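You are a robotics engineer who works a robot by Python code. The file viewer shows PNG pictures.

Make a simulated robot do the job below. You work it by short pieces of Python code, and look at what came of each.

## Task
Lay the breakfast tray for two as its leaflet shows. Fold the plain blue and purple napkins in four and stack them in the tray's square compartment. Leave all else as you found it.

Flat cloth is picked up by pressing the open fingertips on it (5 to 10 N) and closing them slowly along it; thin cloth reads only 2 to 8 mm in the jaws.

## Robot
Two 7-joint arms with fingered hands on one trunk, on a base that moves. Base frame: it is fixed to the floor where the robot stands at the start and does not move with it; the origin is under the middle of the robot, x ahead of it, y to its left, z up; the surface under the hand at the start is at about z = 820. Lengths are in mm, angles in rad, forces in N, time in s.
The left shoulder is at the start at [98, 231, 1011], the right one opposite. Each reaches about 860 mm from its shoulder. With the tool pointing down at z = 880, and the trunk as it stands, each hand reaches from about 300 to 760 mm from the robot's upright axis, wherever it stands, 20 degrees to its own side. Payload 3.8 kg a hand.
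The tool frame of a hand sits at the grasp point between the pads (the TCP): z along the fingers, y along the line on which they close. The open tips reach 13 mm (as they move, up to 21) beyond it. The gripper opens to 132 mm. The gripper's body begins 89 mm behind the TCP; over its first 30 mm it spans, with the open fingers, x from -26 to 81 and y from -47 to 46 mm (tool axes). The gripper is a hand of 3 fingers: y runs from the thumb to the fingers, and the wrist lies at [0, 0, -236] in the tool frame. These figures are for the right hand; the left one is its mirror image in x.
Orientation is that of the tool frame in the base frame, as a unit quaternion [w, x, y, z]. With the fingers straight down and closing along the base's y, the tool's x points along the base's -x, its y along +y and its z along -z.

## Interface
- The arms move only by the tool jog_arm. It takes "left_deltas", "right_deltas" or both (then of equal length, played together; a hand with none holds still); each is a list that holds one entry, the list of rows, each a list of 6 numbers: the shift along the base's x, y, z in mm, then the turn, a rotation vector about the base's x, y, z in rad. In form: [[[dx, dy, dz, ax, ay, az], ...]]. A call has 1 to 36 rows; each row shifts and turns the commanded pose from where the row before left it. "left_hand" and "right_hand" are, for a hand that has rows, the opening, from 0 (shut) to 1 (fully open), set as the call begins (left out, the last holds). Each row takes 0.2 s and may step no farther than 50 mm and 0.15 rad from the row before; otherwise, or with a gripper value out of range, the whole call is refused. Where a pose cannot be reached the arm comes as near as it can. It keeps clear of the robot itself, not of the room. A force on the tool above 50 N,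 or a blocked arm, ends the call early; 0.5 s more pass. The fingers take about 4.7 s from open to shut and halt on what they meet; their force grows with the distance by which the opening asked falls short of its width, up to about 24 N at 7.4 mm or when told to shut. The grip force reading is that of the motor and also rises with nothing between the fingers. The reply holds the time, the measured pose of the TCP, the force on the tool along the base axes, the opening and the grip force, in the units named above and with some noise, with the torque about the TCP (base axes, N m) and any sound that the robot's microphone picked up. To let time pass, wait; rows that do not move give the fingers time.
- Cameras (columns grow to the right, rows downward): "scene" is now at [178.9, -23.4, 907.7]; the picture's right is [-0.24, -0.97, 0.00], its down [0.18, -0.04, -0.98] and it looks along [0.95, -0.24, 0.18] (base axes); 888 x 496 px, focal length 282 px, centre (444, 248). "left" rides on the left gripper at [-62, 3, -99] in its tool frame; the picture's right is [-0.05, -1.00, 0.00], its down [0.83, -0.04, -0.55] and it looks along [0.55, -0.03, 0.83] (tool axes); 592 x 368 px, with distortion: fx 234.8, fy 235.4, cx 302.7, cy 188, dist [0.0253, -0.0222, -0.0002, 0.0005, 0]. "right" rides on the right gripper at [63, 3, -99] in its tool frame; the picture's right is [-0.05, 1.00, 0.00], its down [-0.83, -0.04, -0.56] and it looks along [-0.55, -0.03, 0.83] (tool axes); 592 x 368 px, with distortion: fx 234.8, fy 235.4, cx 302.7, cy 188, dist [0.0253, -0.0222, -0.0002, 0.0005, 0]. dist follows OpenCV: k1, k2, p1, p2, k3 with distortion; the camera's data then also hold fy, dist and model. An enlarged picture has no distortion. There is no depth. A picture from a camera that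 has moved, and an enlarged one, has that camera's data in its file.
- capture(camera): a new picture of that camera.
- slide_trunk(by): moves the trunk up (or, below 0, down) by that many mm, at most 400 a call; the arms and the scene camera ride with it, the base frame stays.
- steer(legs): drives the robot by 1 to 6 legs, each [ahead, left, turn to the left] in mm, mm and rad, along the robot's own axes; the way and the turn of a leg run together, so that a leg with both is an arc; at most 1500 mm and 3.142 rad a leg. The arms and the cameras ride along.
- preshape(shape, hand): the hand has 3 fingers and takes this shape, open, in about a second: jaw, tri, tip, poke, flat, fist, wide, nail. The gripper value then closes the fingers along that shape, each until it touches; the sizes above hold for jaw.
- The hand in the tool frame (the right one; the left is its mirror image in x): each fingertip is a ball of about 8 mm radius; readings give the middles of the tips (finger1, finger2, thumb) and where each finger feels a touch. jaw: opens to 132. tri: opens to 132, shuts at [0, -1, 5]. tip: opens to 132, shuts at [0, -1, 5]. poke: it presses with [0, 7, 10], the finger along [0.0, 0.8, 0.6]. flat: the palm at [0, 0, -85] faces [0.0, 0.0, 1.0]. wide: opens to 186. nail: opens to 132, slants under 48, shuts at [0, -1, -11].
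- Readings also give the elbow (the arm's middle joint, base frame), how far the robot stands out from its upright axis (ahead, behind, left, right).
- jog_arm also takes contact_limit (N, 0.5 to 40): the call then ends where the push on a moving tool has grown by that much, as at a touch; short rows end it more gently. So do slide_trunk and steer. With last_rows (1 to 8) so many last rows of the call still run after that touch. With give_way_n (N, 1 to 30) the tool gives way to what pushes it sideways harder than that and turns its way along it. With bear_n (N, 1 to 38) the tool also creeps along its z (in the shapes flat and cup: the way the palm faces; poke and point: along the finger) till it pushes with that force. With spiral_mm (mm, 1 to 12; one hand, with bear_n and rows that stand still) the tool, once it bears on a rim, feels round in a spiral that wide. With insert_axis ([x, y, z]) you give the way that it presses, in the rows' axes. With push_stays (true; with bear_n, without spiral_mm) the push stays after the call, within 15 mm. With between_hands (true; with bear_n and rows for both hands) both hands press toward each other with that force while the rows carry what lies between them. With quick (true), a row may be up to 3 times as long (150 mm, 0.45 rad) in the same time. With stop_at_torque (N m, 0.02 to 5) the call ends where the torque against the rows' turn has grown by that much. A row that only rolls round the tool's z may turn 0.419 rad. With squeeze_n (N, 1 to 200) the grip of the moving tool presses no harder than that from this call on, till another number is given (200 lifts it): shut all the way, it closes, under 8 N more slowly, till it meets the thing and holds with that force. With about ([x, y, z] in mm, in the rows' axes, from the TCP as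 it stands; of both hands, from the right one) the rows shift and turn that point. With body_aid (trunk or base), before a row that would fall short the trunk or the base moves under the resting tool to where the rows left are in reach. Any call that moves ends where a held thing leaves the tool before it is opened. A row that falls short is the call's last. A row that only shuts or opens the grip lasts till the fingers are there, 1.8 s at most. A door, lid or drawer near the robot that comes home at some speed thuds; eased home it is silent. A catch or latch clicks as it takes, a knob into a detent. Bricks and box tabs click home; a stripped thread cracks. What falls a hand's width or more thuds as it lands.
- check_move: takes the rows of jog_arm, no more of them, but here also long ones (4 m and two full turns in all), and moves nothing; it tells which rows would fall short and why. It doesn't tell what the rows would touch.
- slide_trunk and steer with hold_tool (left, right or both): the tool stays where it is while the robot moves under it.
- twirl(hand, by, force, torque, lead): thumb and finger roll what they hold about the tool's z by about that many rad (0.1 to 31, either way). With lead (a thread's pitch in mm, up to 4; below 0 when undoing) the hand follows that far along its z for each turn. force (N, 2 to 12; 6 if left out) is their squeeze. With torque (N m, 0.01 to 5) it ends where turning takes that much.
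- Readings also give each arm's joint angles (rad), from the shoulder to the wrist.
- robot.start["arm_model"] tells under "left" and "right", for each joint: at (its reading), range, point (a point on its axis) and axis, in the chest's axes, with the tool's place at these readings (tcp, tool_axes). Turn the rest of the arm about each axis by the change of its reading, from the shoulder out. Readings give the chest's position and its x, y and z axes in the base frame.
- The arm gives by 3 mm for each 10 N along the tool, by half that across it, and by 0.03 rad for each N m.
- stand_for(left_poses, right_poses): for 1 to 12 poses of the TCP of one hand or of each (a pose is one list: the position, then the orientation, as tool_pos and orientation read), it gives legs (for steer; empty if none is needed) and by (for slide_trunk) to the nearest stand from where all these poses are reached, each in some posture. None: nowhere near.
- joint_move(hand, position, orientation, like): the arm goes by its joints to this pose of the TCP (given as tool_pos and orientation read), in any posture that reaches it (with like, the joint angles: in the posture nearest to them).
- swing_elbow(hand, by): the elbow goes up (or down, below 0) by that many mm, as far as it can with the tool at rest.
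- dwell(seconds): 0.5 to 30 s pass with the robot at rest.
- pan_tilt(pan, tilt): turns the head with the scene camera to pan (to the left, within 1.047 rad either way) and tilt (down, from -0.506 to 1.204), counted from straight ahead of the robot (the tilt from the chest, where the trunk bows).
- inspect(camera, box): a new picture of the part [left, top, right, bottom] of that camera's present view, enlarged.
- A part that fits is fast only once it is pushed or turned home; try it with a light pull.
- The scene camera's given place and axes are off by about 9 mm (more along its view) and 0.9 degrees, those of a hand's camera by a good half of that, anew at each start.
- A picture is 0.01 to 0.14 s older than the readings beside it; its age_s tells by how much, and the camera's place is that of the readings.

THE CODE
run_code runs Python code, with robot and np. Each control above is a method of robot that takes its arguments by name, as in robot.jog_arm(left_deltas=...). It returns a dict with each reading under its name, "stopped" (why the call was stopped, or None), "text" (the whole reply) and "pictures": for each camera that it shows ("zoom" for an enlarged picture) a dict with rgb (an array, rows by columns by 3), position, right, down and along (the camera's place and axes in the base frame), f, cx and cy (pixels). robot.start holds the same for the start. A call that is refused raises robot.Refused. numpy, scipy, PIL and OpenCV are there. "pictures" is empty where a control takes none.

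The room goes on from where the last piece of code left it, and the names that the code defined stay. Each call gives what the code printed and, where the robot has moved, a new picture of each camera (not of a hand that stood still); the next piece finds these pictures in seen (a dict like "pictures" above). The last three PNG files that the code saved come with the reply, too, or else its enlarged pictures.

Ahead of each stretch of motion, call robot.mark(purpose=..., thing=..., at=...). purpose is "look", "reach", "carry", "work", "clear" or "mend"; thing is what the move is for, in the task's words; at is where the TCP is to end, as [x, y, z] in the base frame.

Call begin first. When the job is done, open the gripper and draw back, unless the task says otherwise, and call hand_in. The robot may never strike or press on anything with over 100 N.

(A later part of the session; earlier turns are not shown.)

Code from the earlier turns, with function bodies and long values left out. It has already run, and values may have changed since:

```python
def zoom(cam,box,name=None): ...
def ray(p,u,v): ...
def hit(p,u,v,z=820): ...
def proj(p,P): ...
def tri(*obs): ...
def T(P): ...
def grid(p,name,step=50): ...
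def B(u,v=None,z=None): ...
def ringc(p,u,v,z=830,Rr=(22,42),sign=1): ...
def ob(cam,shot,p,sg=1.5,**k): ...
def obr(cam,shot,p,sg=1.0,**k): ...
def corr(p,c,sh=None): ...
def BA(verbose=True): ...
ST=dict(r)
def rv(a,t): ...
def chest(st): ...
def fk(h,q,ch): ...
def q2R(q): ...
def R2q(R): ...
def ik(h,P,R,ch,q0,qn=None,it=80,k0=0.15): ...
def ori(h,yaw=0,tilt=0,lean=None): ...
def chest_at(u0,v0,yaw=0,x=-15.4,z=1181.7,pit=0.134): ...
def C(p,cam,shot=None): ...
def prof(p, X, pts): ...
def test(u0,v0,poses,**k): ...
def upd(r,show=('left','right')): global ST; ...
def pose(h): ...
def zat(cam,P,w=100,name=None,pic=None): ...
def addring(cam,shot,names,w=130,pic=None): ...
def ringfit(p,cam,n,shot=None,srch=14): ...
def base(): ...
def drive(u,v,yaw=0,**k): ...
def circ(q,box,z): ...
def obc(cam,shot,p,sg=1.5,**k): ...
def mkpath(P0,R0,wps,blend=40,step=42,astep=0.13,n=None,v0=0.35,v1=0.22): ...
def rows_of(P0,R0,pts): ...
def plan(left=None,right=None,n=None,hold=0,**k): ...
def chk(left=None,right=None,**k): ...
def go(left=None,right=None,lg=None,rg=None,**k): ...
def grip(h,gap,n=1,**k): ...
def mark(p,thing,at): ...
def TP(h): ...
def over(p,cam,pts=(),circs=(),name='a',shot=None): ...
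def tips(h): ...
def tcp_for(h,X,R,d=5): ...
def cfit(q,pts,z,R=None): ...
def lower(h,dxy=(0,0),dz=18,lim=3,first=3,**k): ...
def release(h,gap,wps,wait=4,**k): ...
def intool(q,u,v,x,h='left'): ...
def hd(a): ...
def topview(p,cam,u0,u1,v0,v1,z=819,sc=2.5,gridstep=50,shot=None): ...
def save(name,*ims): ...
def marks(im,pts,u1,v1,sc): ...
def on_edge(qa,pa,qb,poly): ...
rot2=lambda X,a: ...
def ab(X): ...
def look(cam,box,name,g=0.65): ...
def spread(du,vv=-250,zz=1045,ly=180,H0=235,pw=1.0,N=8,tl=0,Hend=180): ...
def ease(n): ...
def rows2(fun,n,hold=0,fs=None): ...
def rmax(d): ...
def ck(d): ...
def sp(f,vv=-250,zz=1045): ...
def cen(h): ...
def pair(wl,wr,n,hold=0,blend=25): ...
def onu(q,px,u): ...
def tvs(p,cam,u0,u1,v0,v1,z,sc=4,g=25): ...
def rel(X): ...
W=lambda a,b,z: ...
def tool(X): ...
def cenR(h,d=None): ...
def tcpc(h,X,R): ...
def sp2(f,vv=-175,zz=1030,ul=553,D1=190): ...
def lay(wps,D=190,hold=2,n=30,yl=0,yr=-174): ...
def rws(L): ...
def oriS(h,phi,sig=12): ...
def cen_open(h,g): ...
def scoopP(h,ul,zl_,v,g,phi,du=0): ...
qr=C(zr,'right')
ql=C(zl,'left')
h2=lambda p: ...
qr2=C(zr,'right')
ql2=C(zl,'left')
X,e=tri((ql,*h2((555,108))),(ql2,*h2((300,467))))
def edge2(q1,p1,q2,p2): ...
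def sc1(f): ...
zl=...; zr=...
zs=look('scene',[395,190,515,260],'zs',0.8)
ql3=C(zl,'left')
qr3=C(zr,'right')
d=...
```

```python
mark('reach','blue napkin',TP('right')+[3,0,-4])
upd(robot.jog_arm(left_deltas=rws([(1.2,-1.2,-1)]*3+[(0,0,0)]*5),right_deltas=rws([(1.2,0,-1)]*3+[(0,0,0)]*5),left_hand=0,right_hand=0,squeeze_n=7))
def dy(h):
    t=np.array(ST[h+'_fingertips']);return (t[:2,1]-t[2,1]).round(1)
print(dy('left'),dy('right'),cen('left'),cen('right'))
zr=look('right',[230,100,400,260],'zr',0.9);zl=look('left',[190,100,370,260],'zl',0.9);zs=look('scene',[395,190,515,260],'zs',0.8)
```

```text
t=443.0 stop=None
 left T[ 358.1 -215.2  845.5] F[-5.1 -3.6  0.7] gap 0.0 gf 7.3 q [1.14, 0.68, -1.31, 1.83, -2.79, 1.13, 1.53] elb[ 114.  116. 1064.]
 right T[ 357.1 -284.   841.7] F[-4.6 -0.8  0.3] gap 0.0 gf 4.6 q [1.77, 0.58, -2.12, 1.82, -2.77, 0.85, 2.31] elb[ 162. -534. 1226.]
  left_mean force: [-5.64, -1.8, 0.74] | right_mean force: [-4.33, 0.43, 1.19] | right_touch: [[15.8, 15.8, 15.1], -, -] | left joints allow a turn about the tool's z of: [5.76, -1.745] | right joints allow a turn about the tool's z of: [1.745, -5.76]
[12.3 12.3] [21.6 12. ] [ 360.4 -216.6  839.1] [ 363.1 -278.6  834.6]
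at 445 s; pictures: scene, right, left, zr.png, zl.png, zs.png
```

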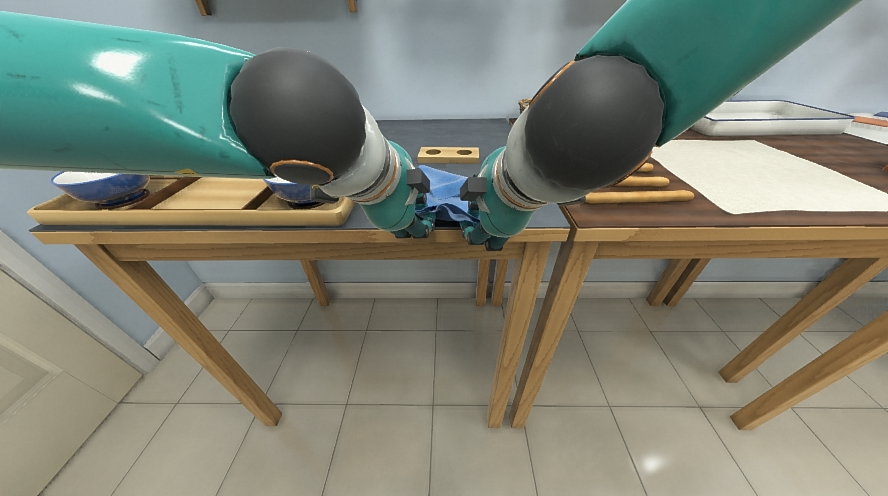

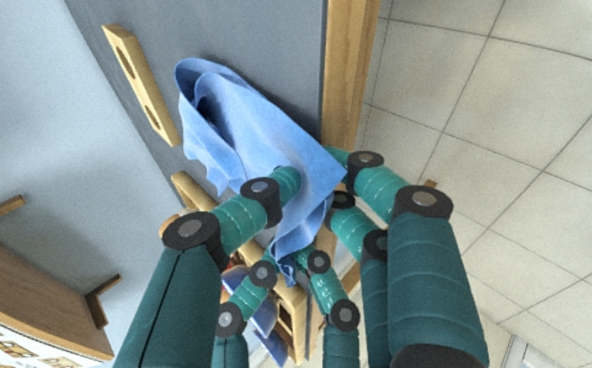

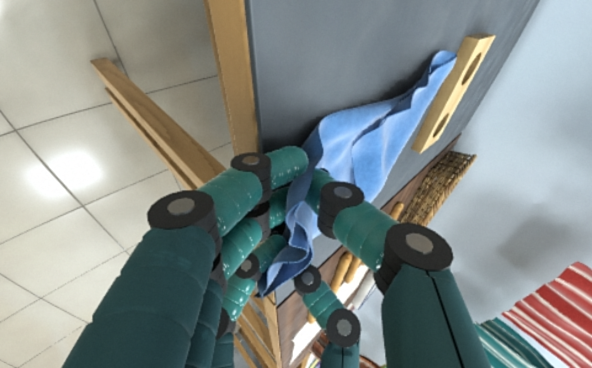

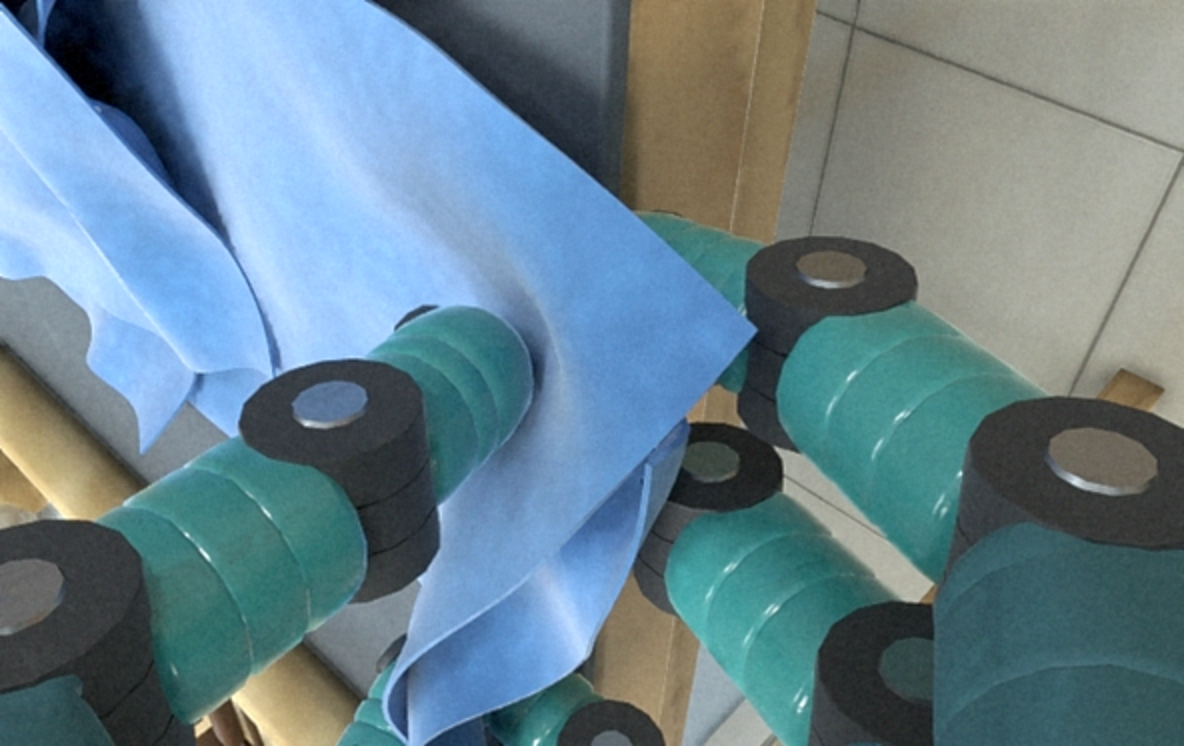

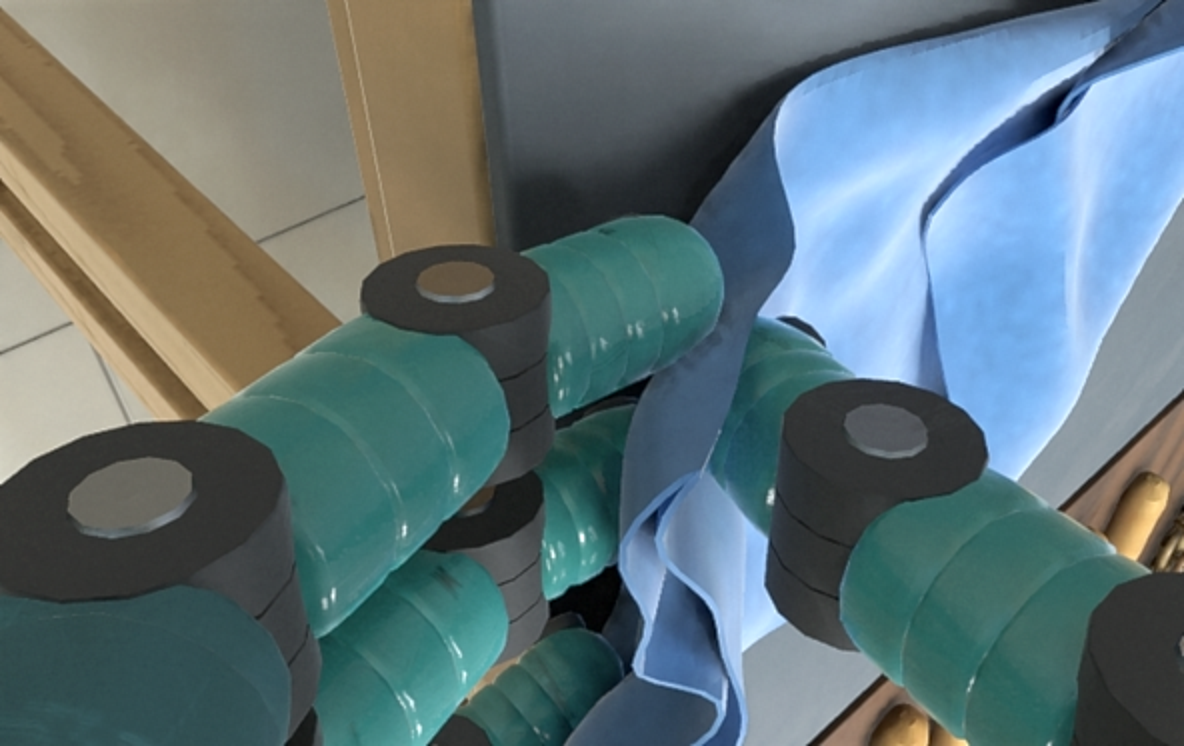

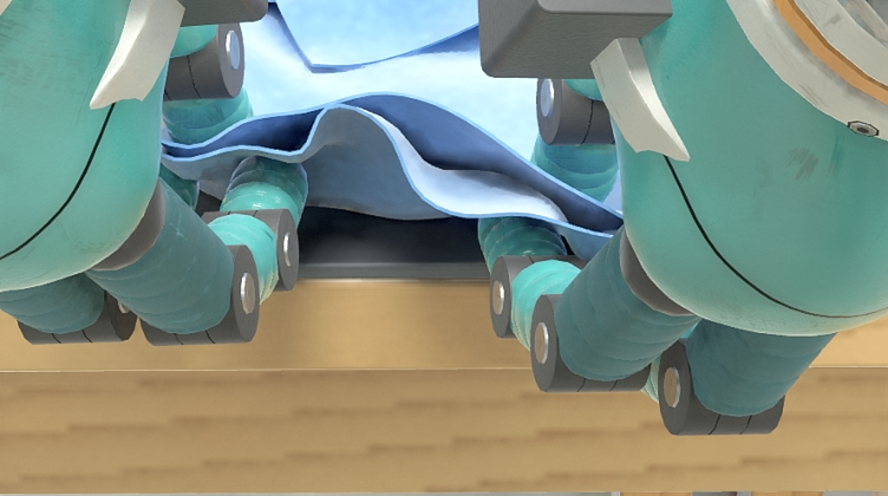

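```python
mark('carry','blue napkin',TP('right')+[0,0,16])
upd(robot.jog_arm(left_deltas=rws([(0,0,2),(0,0,3),(0,0,3),(0,0,4)]+[(0,0,0)]*2),right_deltas=rws([(-1,0,3),(0,0,4),(1,0,4),(1,0,5)]+[(0,0,0)]*2),left_hand=0,right_hand=0,squeeze_n=7))
print(dy('left'),dy('right'),cen('left'),cen('right'))
zr=look('right',[230,100,400,260],'zr',0.9);zs=look('scene',[395,180,515,250],'zs',0.8)
```

```text
t=446.7 stop=None
 left T[ 358.4 -214.7  856.7] F[-5.  -3.2  0.8] gap 0.0 gf 7.2 q [1.16, 0.7, -1.3, 1.85, -2.76, 1.14, 1.52] elb[ 116.  118. 1070.]
 right T[ 360.9 -284.1  858.5] F[ 0.1  0.1 -0.1] gap 0.0 gf 3.3 q [1.8, 0.61, -2.11, 1.84, -2.74, 0.85, 2.29] elb[ 161. -537. 1238.]
  left_mean force: [-5.72, -2.08, 0.62] | right_mean force: [-0.35, 0.36, 0.02] | left joints allow a turn about the tool's z of: [5.934, -1.745] | right joints allow a turn about the tool's z of: [1.92, -5.934]
[12.3 12.3] [15.7 11.2] [ 360.7 -216.1  850.3] [ 367.  -279.1  852.6]
at 447 s; pictures: scene, right, left, zr.png, zs.png
```

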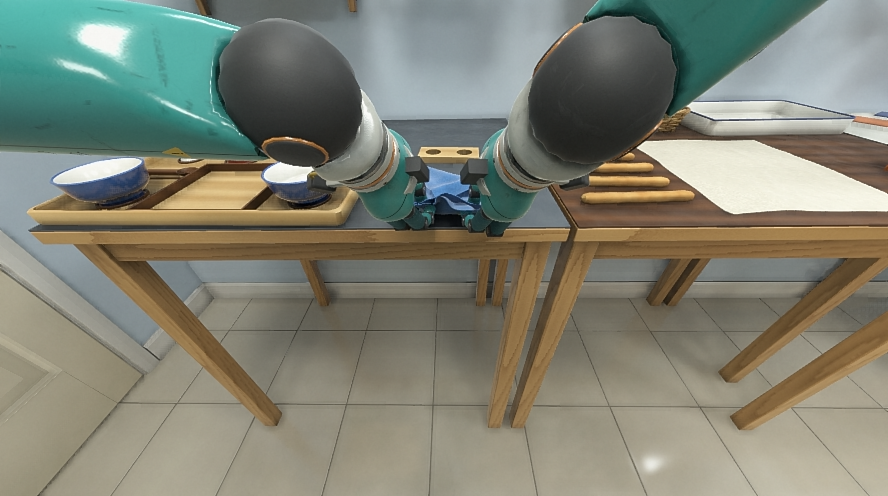

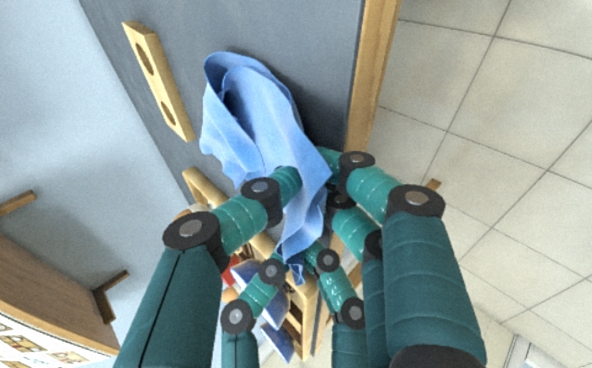

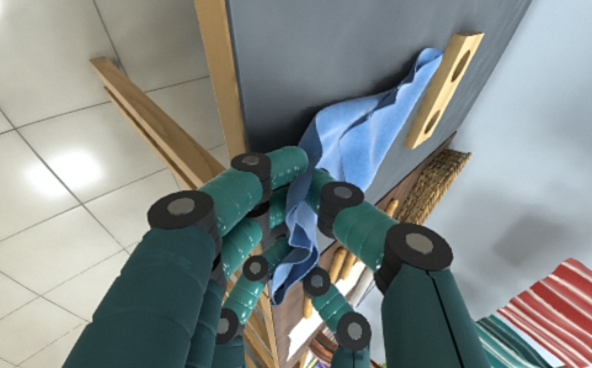

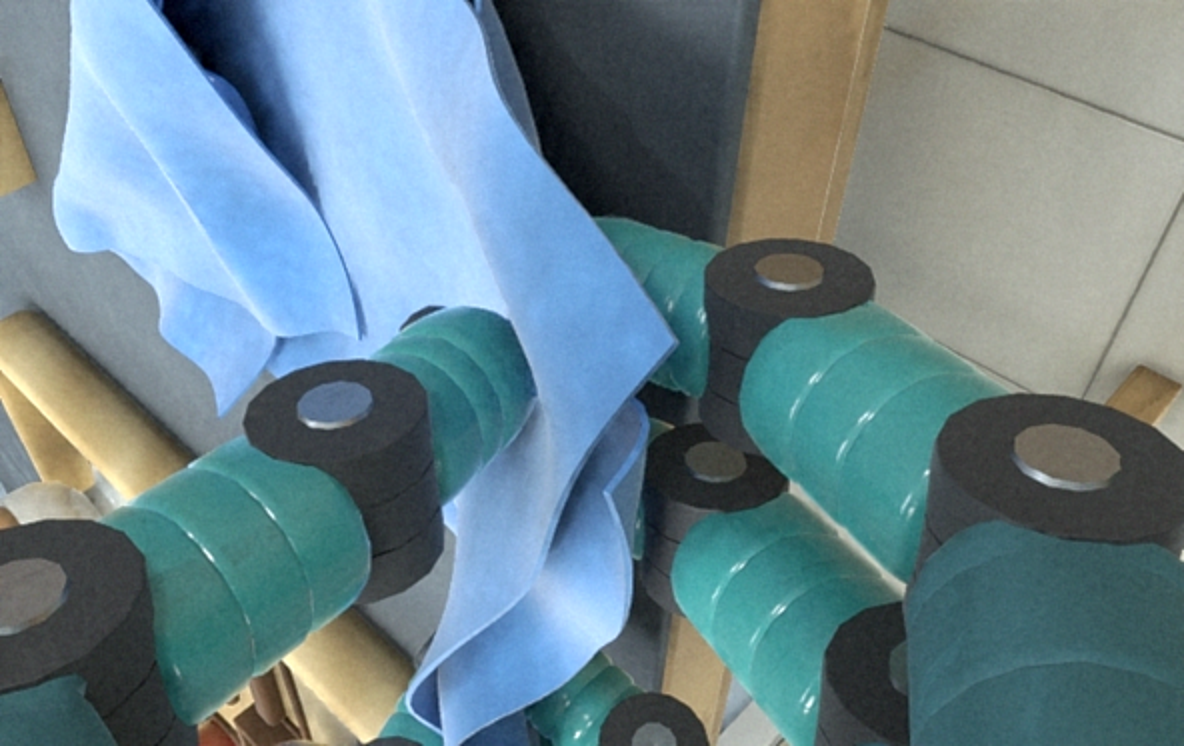

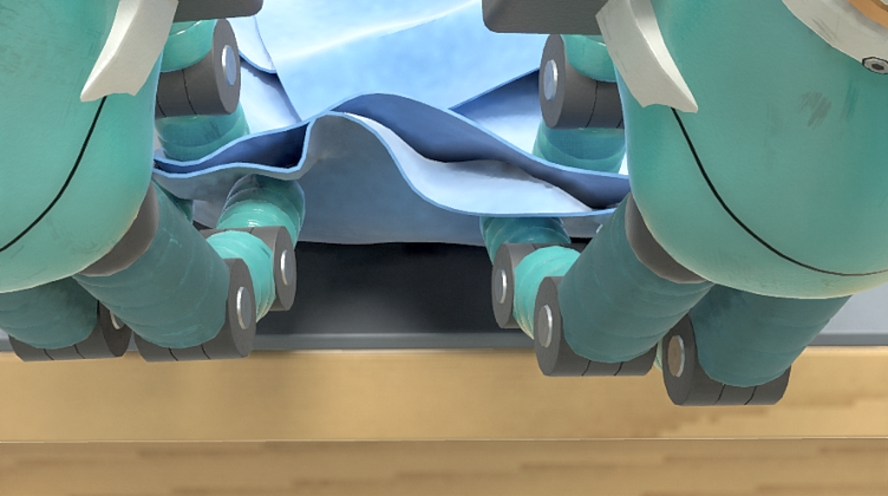

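```python
upd(robot.jog_arm(right_deltas=rws([(0,0,0)]*4),right_hand=0,squeeze_n=7),show=['right'])
print(dy('left'),dy('right'))
def side(u,z,phi,vl,vr,dzl=0,dul=0): return (np.array([u+dul,vl,z+dzl]),oriS('left',phi)),(np.array([u,vr,z]),oriS('right',phi))
def sides(L,n,hold=0,blend=25):
    W=[side(*w) for w in L];return pair([w[0] for w in W],[w[1] for w in W],n,hold,blend)
d=sides([(400,960,35,-213,-282,0,-7),(440,1110,25,-213,-282,0,-7)],14,3)
if ST['right_finger_force']>5.5 and ck(d):
    mark('carry','blue napkin',[440,-282,1115])
    upd(robot.jog_arm(**d));print(dy('left'),dy('right'),cen('left'),cen('right'))
    zs=look('scene',[370,0,530,190],'zs',0.8)
```

```text
t=448.2 stop=None
 right T[ 360.9 -284.2  858.6] F[ 0.2  0.3 -0.4] gap 0.0 gf 3.7 q [1.8, 0.61, -2.11, 1.84, -2.74, 0.85, 2.29] elb[ 161. -537. 1238.]
  left_mean force: [-5.65, -1.97, 0.61] | right_mean force: [-0.04, 0.2, -0.25] | right joints allow a turn about the tool's z of: [1.92, -5.934]
[12.3 12.3] [15.7 11.2]
at 448 s; pictures: scene
```

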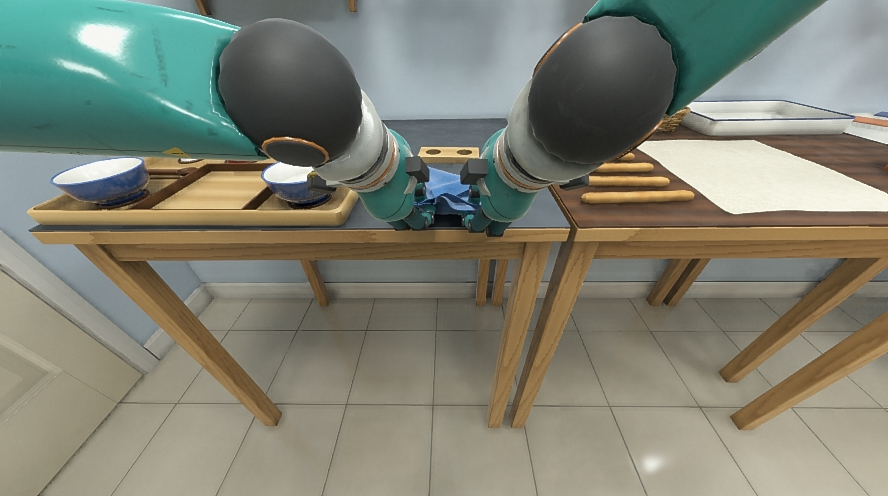

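```python
mark('mend','blue napkin',TP('right'))
upd(robot.jog_arm(right_deltas=rws([(0,0,0)]*3),right_hand=0,squeeze_n=12),show=['right'])
print(dy('left'),dy('right'))
```

```text
t=448.9 stop=None
 right T[ 360.9 -284.2  858.6] F[ 0.   0.2 -0.4] gap 0.0 gf 5.3 q [1.8, 0.61, -2.11, 1.84, -2.74, 0.85, 2.29] elb[ 161. -537. 1238.]
  left_mean force: [-5.65, -1.99, 0.58] | right_mean force: [-0.04, 0.23, -0.25] | right joints allow a turn about the tool's z of: [1.92, -5.934]
[12.3 12.3] [15.1 11.1]
at 449 s; pictures: scene
```

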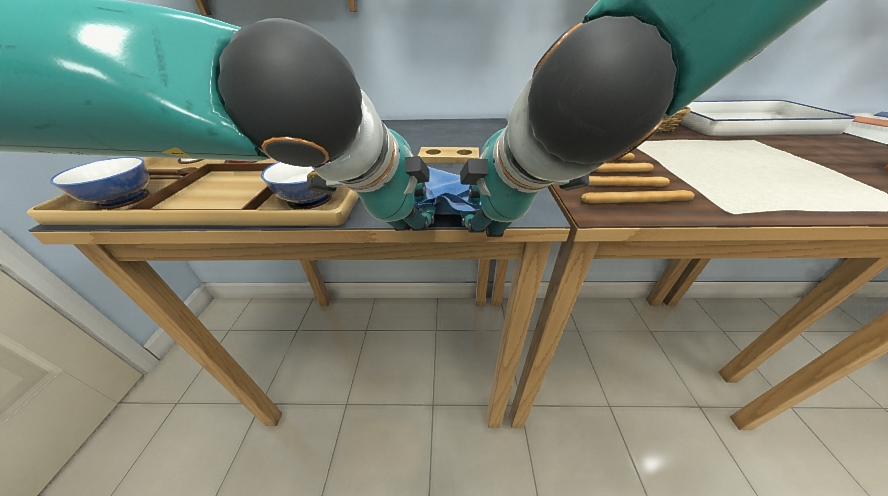

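```python
d=sides([(400,960,35,-213,-282,0,-7),(440,1110,25,-213,-282,0,-7)],14,3)
if ck(d):
    mark('carry','blue napkin',[440,-282,1115])
    upd(robot.jog_arm(**d));print(dy('left'),dy('right'),cen('left'),cen('right'))
    zs=look('scene',[370,0,530,190],'zs',0.8)
```

```text
{'left_deltas': (np.float64(24.0), np.float64(0.035)), 'right_deltas': (np.float64(24.0), np.float64(0.036))} ['every row is in reach']
t=452.4 stop=None
 left T[ 432.2 -213.6 1118.7] F[-2.8 -4.9  0.2] gap 0.0 gf 6.9 q [1.7, 0.68, -1.02, 1.32, -1.77, 1.43, 0.94] elb[ 157.   63. 1242.]
 right T[ 435.4 -286.1 1119.9] F[-0.2  2.8  0.3] gap 0.0 gf 11.8 q [2.17, 0.73, -1.86, 1.28, -1.13, 0.96, 0.86] elb[ 120. -537. 1363.]
  left_mean force: [-3.87, -3.9, 0.3] | right_mean force: [0.49, 2.8, 0.29] | left joints allow a turn about the tool's z of: [3.84, -2.094] | right joints allow a turn about the tool's z of: [2.618, -3.84]
[12.3 12.3] [14.1 11.8] [ 432.2 -215.  1111.9] [ 439.8 -281.2 1111.9]
at 453 s; pictures: scene, right, left, zs.png
```

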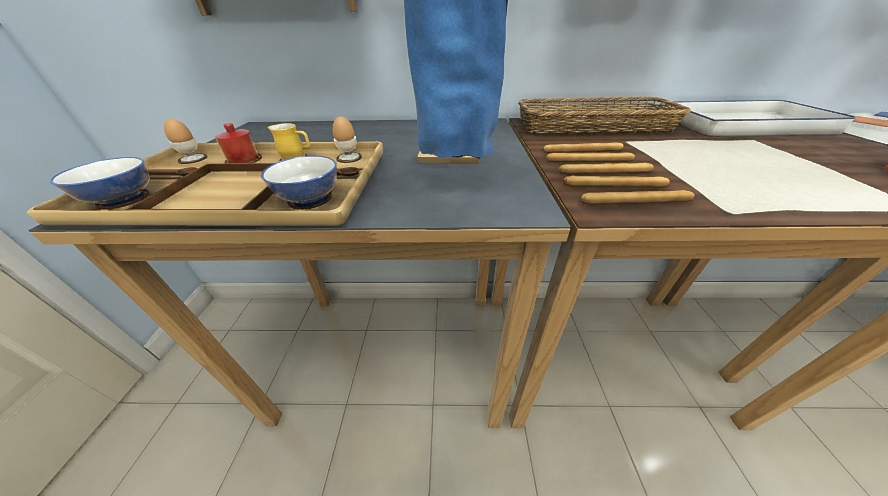

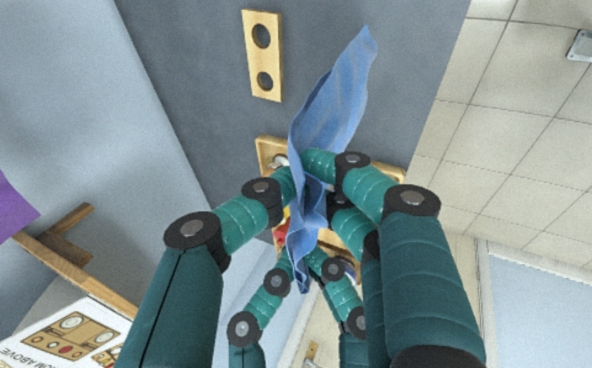

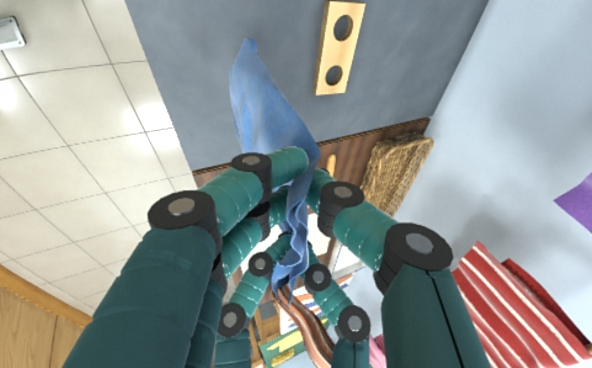

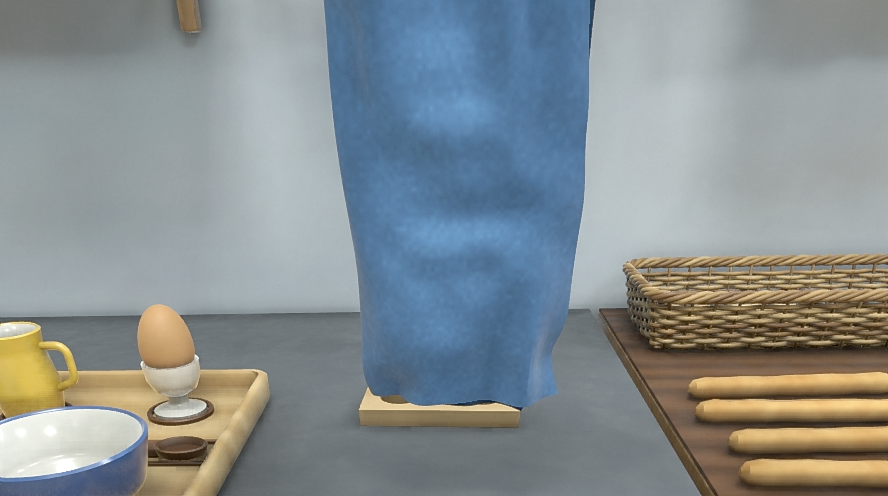

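```python
qs=C(zs,'scene');pr=C(seen['right'],'right');pl=C(seen['left'],'left')
X,e=tri((qs,556,396),(pr,366,26));print('bottom open',T(X),e)
X,e=tri((qs,372,393),(pl,249,39));print('bottom fold',T(X),e)
for uv in[(326,5),(345,200),(598,5),(580,230)]:
    o,d=ray(qs,*uv);o=T(o);d=T(d);print((o+d*(440-o[0])/d[0]).round())
Pt,Rt=pose('right')
for nm,uv,x in[('f distal',(352,158),19),('f big',(407,195),21),('t distal',(260,187),7),('t big',(193,228),10)]:
    o,d=ray(pr,*uv);o=Rt.T@(o-Pt);d=Rt.T@d;print(nm,(o+d*(x-o[0])/d[0]).round(1))
print([tool(x) for x in tips('right')])
zr=look('right',[270,10,400,150],'zr',0.9);zl=look('left',[200,20,330,160],'zl',0.9)
```

```text
bottom open [ 454.8 -312.4  897.1] [7.7, 7.7]
bottom fold [ 464.8 -208.9  894.3] [0.2, 0.2]
[ 440. -203. 1072.]
[ 440. -204.  999.]
[ 440. -320. 1070.]
[ 440. -322.  984.]
f distal [ 19.   23.7 -11.4]
f big [ 21.   34.9 -41. ]
t distal [  7.  -16.2 -12.5]
t big [ 10.  -34.4 -40.6]
[array([8.8, 6.9, 9.2]), array([-14.7,   4.6,  12.5]), array([-2.9, -7.2,  9. ])]
at 454 s; pictures: zr.png, zl.png
```

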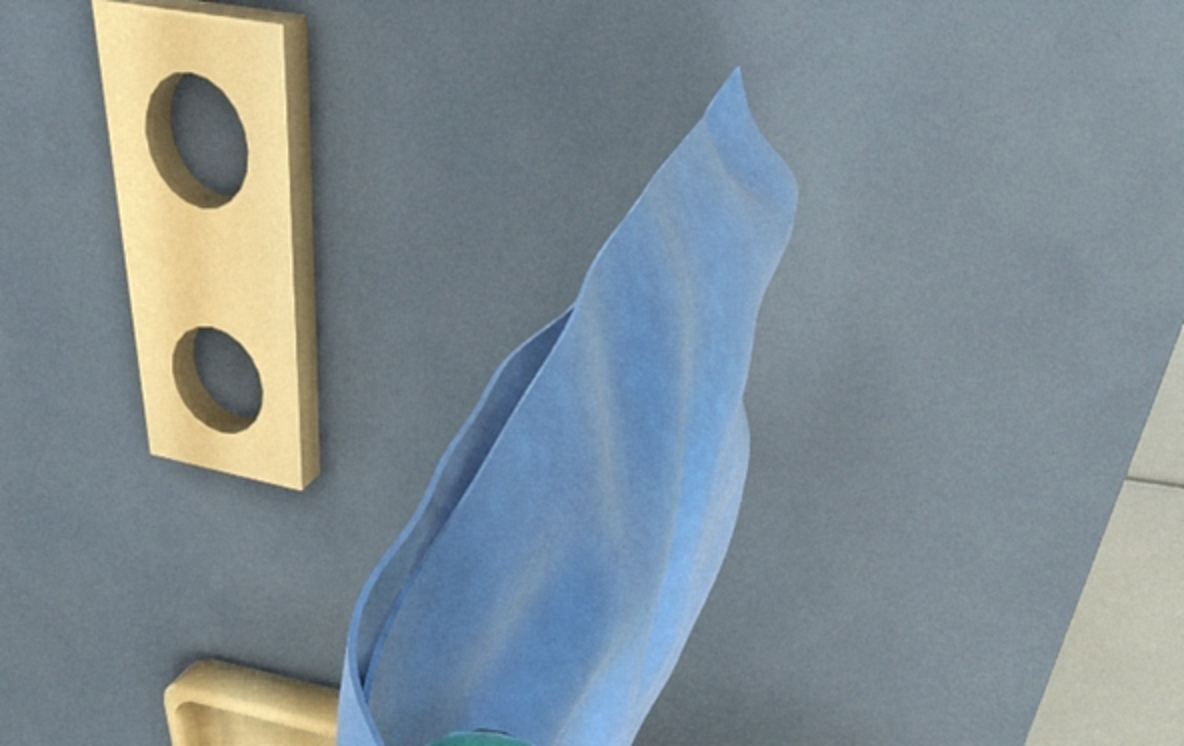

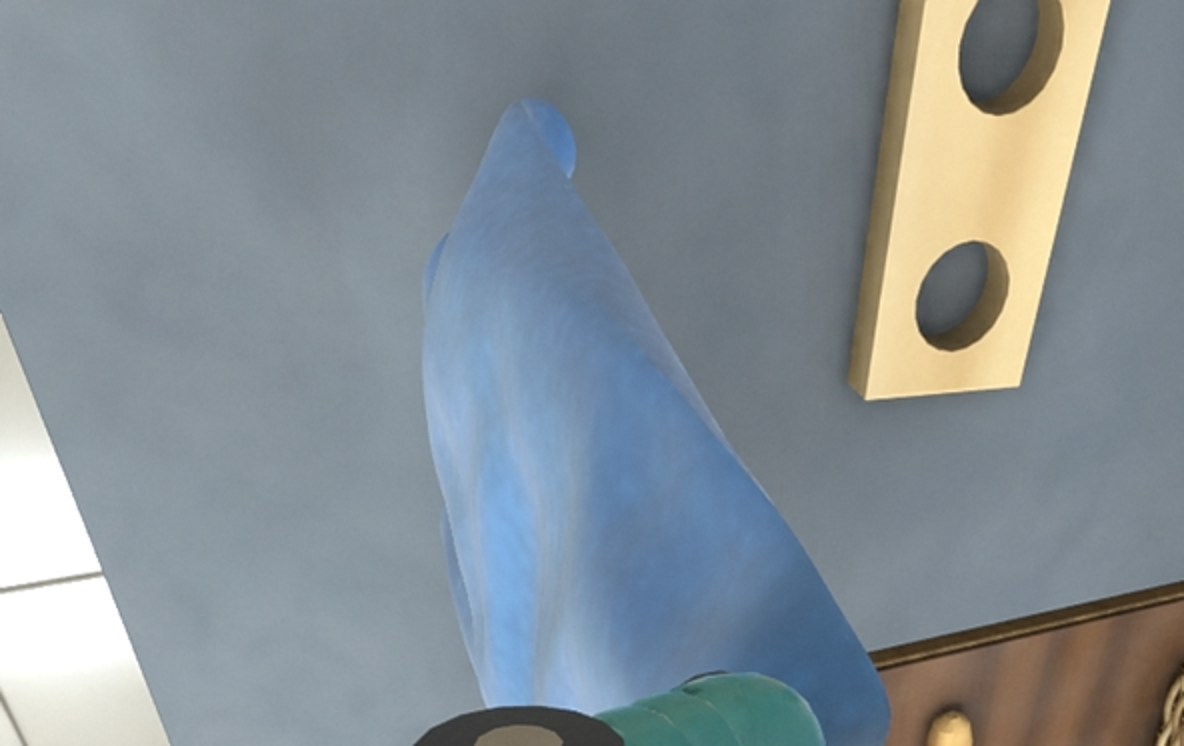

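```python
mark('carry','blue napkin',[456,125,1115])
drive(-160,157)
print(cen('left'),cen('right'),dy('left'),dy('right'))
zs=look('scene',[340,90,560,250],'zs',0.8)
```

```text
t=457.5 stop=None
 left T[ 451.9  192.3 1118.8] F[-2.8 -4.8  0.2] gap 0.0 gf 6.7 q [1.7, 0.68, -1.02, 1.32, -1.77, 1.43, 0.94] elb[ 175.  467. 1242.]
 right T[ 456.   120.  1120.1] F[-0.3  2.4  0.4] gap 0.0 gf 12.0 q [2.17, 0.73, -1.86, 1.28, -1.13, 0.96, 0.86] elb[ 141. -133. 1363.]
base [-159.237, 155.408, -0.003]
[ 452.   190.9 1112. ] [ 460.5  125.  1112.2] [12.3 12.3] [14.1 11.8]
at 458 s; pictures: scene, right, left, zs.png
```

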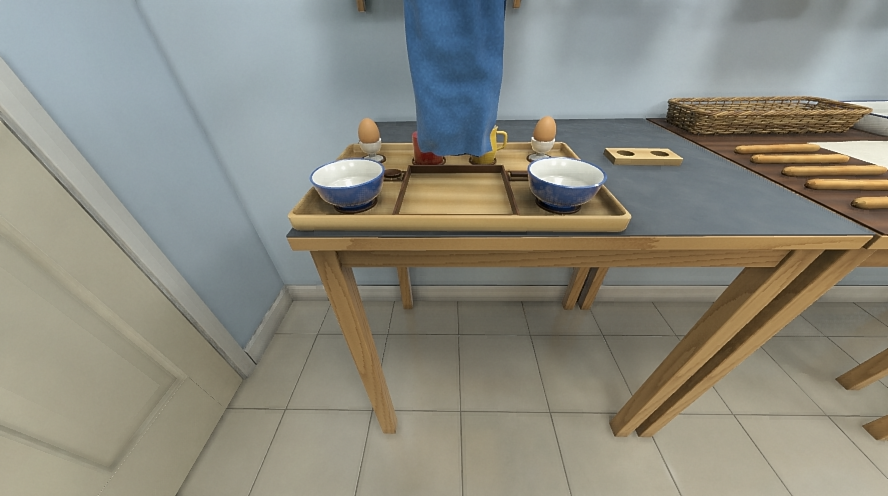

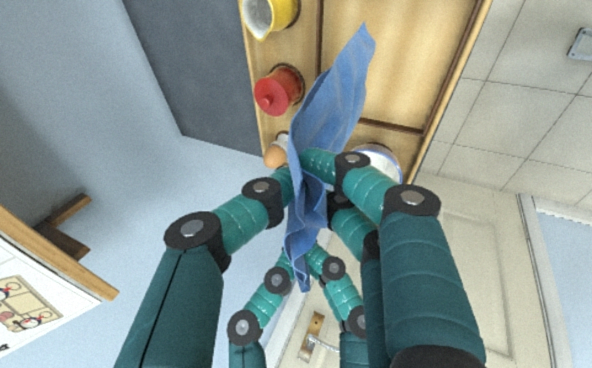

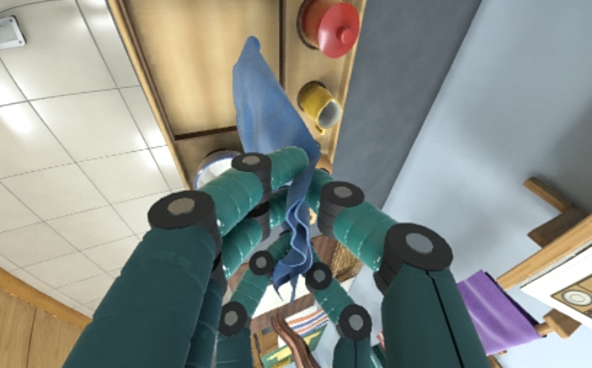

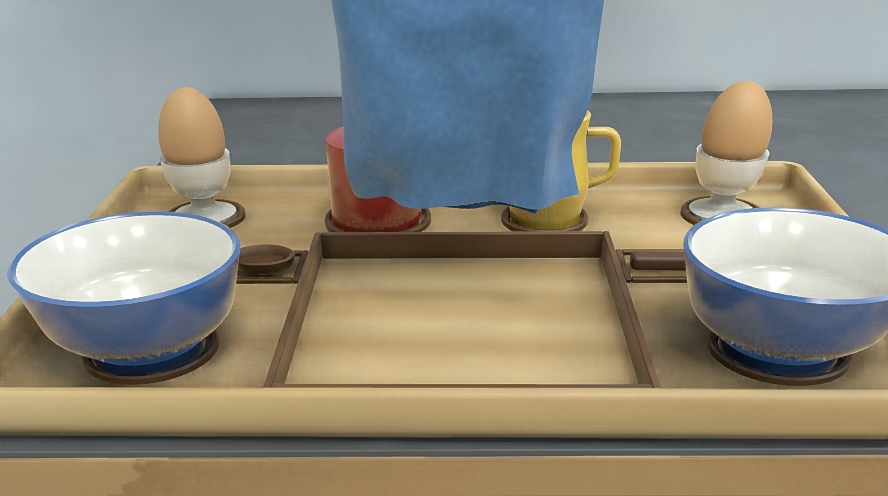

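```python
qs=C(zs,'scene');pr=C(seen['right'],'right');pl=C(seen['left'],'left')
for nm,uv,z in[('far L top',(321,234),842),('far R top',(604,233),842),('near L',(273,386),842),('near R',(651,387),842),('far floor L',(322,258),824),('far floor R',(601,257),824),('rim front top',(450,392),846),('table edge',(450,449),817)]:
    print(nm,T(hit(qs,*uv,z)))
print('right cam: near-left',T(hit(pr,423,133,842)),'near wall',T(hit(pr,478,10,842)),'far wall',T(hit(pr,321,20,842)))
print('left cam: near-right',T(hit(pl,174,138,842)),'near wall',T(hit(pl,125,15,842)),'far wall',T(hit(pl,281,30,842)))
X,e=tri((qs,579,193),(pr,364,23));print('bottom open',T(X),e)
X,e=tri((qs,355,193),(pl,251,37));print('bottom fold',T(X),e)
for uv in[(333,5),(603,5)]:
    o,d=ray(qs,*uv);o=T(o);d=T(d);print((o+d*(470-o[0])/d[0]).round())
```

```text
far L top [554.3 226.8 842. ]
far R top [550.4  54.3 842. ]
near L [377.8 229.7 842. ]
near R [374.2  59.  842. ]
far floor L [560.  228.4 824. ]
far floor R [556.5  53.4 824. ]
rim front top [365.  149.2 846. ]
table edge [362.5 149.2 817. ]
right cam: near-left [381.5 246.7 842. ] near wall [374.8  94.  842. ] far wall [550.4 112.3 842. ]
left cam: near-right [369.8  60.3 842. ] near wall [370.  211.2 842. ] far wall [541.3 189.4 842. ]
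bottom open [478.8  91.8 895.5] [9.2, 9.2]
bottom fold [487.9 196.9 890.9] [0.6, 0.6]
[470. 200. 980.]
[470.  81. 978.]
at 458 s; pictures: none, as the robot has not moved
```

```python
VL,VR=190,127
d=sides([(322,1084,25,VL,VR,0,-7),(322,1046,25,VL,VR,0,-7),(400,1040,25,VL,VR,0,-7),(448,1016,25,VL,VR,0,-7)],26,2,blend=20)
if ck(d):
    mark('work','blue napkin',[448,127,1022])
    upd(robot.jog_arm(**d));print(dy('left'),dy('right'),cen('left'),cen('right'))
    zs=look('scene',[370,90,540,240],'zs',0.8)
```

```text
{'left_deltas': (np.float64(13.0), np.float64(0.001)), 'right_deltas': (np.float64(13.0), np.float64(0.001))} ['every row is in reach']
t=464.8 stop=None
 left T[ 440.9  190.2 1022.9] F[-2.7 -2.6  0.7] gap 0.0 gf 6.6 q [1.54, 0.68, -1.08, 1.44, -1.89, 1.32, 1.03] elb[ 175.  482. 1190.]
 right T[ 442.9  121.6 1024.1] F[0.2 0.5 0.1] gap 0.0 gf 5.8 q [2.08, 0.7, -1.96, 1.43, -1.29, 0.76, 1.04] elb[ 155. -134. 1335.]
  left_mean force: [-3.09, -1.57, 0.45] | right_mean force: [0.13, 0.15, 0.33] | left joints allow a turn about the tool's z of: [4.014, -2.443] | right joints allow a turn about the tool's z of: [2.443, -4.014]
[12.3 12.3] [15.1 11.5] [ 440.9  188.9 1016.1] [ 447.2  126.8 1015.3]
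at 465 s; pictures: scene, right, left, zs.png
```

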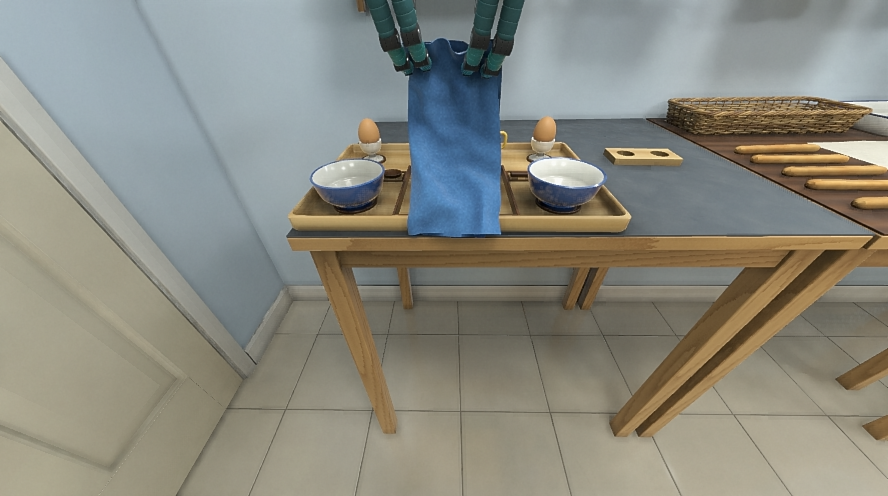

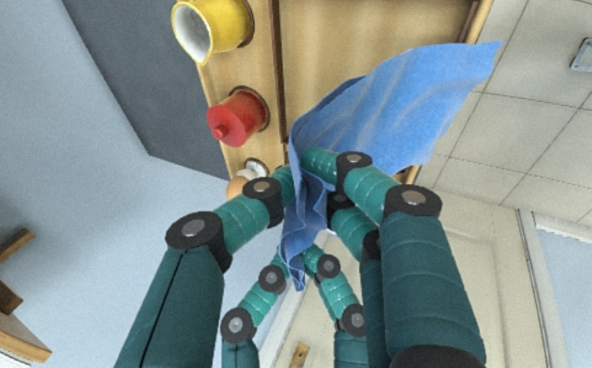

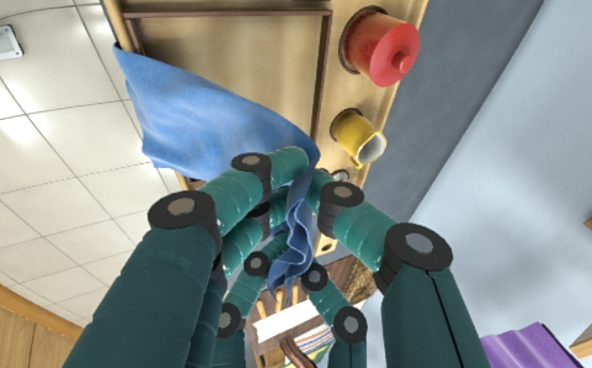

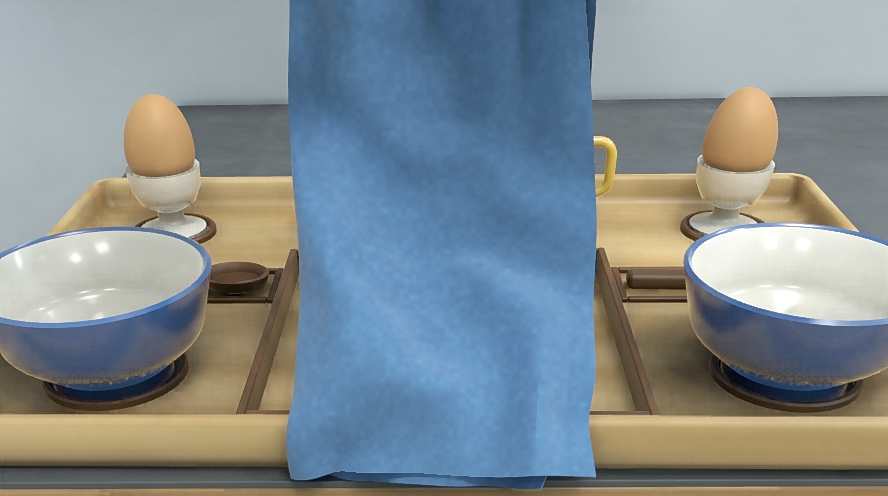

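```python
d=sides([(492,1008,25,VL,VR,0,-7)],8,2)
if ck(d):
    mark('work','blue napkin',[492,127,1014])
    upd(robot.jog_arm(**d));print(cen('left'),cen('right'))
    zs=look('scene',[370,110,540,240],'zs',0.8)
```

```text
{'left_deltas': (np.float64(8.0), np.float64(0.001)), 'right_deltas': (np.float64(8.0), np.float64(0.001))} ['every row is in reach']
t=470.1 stop=None
 left T[ 484.7  191.8 1015.2] F[-2.9 -2.7  0.5] gap 0.0 gf 7.0 q [1.56, 0.6, -1.09, 1.21, -1.88, 1.27, 0.88] elb[ 181.  455. 1188.]
 right T[ 488.   122.1 1017.2] F[-0.   0.2  0.2] gap 0.0 gf 5.1 q [1.99, 0.62, -1.89, 1.18, -1.23, 0.8, 0.86] elb[ 170. -117. 1303.]
  left_mean force: [-3.38, -1.93, 0.55] | right_mean force: [0.1, 0.46, 0.12] | left joints allow a turn about the tool's z of: [3.84, -2.618] | right joints allow a turn about the tool's z of: [2.618, -3.84]
[ 484.7  190.5 1008.4] [ 492.3  127.4 1008.5]
at 470 s; pictures: scene, right, left, zs.png
```

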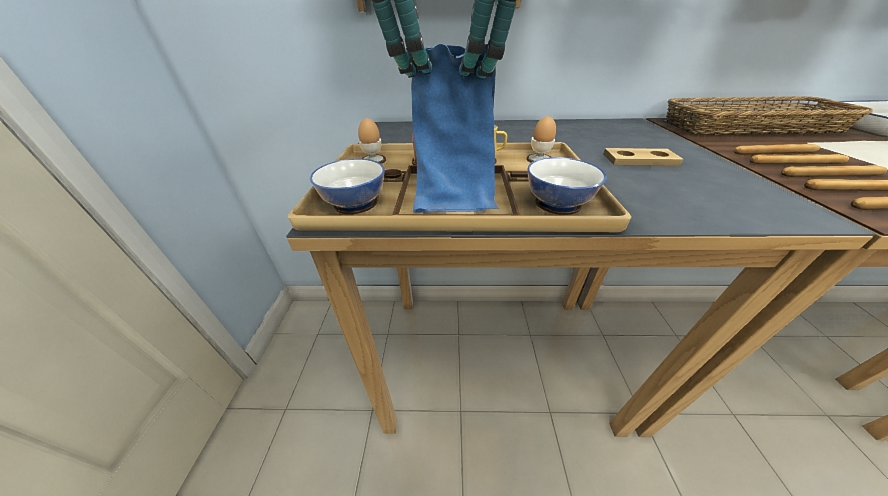

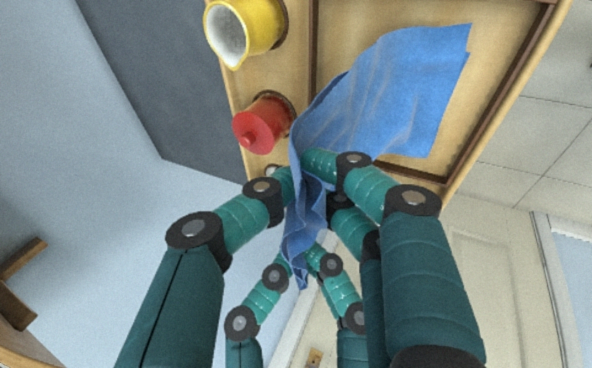

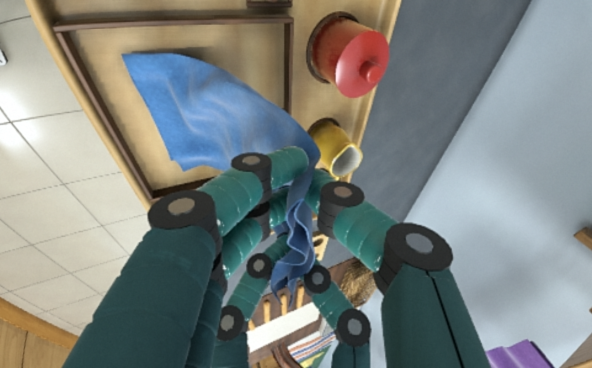

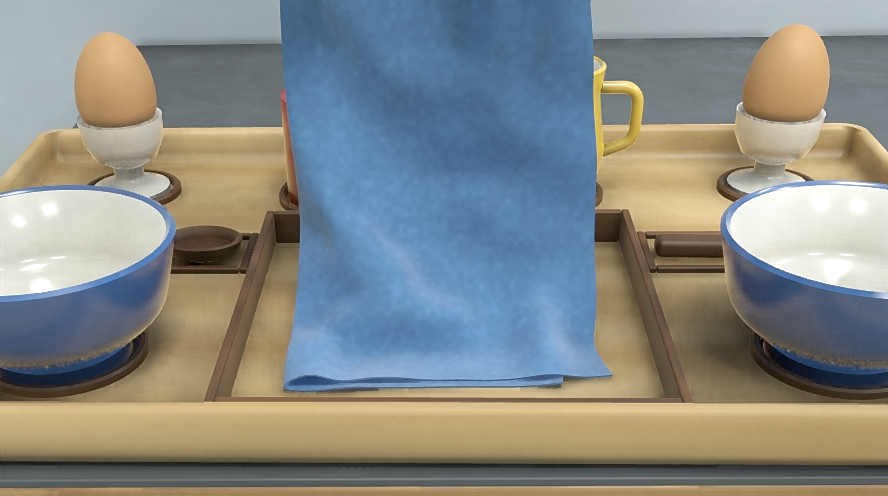

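```python
qs=C(zs,'scene');pr=C(seen['right'],'right');pl=C(seen['left'],'left')
print('scene',T(hit(qs,286,388,827)),T(hit(qs,562,384,826)),T(hit(qs,611,375,830)))
print('right',T(hit(pr,472,23,829)),T(hit(pr,428,157,828)),'walls',T(hit(pr,447,176,842)),T(hit(pr,313,20,842)))
print('left',T(hit(pl,123,54,828)),T(hit(pl,171,159,828)),'walls',T(hit(pl,60,27,842)),T(hit(pl,286,22,842)))
print('scene walls',T(hit(qs,274,211,842)),T(hit(qs,622,211,842)),T(hit(qs,216,399,842)),T(hit(qs,683,400,842)))
```

```text
scene [410.7 208.3 827. ] [413.6  97.1 826. ] [413.6  77.8 830. ]
right [419.4  89.8 829. ] [409.1 224.8 828. ] walls [384.2 235.  842. ] [552.3  91.7 842. ]
left [402.6 204.6 828. ] [403.8  94.8 828. ] walls [374.  229.1 842. ] [541.1 224.4 842. ]
scene walls [556.4 227.4 842. ] [551.   54.7 842. ] [378.3 229.9 842. ] [374.9  58.2 842. ]
at 470 s; pictures: none, as the robot has not moved
```

```python
VL,VR=190,127
L=[(505,975,25),(536,938,25)]+[(526-98*np.sin(a),832+99*np.cos(a),25) for a in np.radians([15,35,55,70])]+[(430,852,25)]
d=sides([(u,z,p,VL,VR,0,-8) for u,z,p in L],26,2,blend=10)
if ck(d):
    mark('work','blue napkin',[430,127,858])
    upd(robot.jog_arm(**d));print(cen('left'),cen('right'))
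    zs=look('scene',[370,130,540,240],'zs',0.8)
```

```text
{'left_deltas': (np.float64(10.0), np.float64(0.002)), 'right_deltas': (np.float64(10.0), np.float64(0.002))} ['every row is in reach']
t=475.8 stop=None
 left T[422.4 190.9 858.2] F[-2.9 -2.9  0.7] gap 0.0 gf 6.8 q [1.3, 0.62, -1.21, 1.46, -2.13, 1.09, 1.11] elb[ 159.  487. 1102.]
 right T[425.2 121.5 860.4] F[-0.   1.   0.6] gap 0.0 gf 5.6 q [1.91, 0.53, -2.16, 1.43, -1.61, 0.46, 1.39] elb[ 181. -102. 1263.]
  left_mean force: [-3.61, -2.23, 0.78] | right_mean force: [0.04, 0.71, 0.38] | left joints allow a turn about the tool's z of: [4.363, -2.443] | right joints allow a turn about the tool's z of: [1.571, -4.363]
[422.4 189.5 851.4] [429.3 126.8 851.7]
at 476 s; pictures: scene, right, left, zs.png
```

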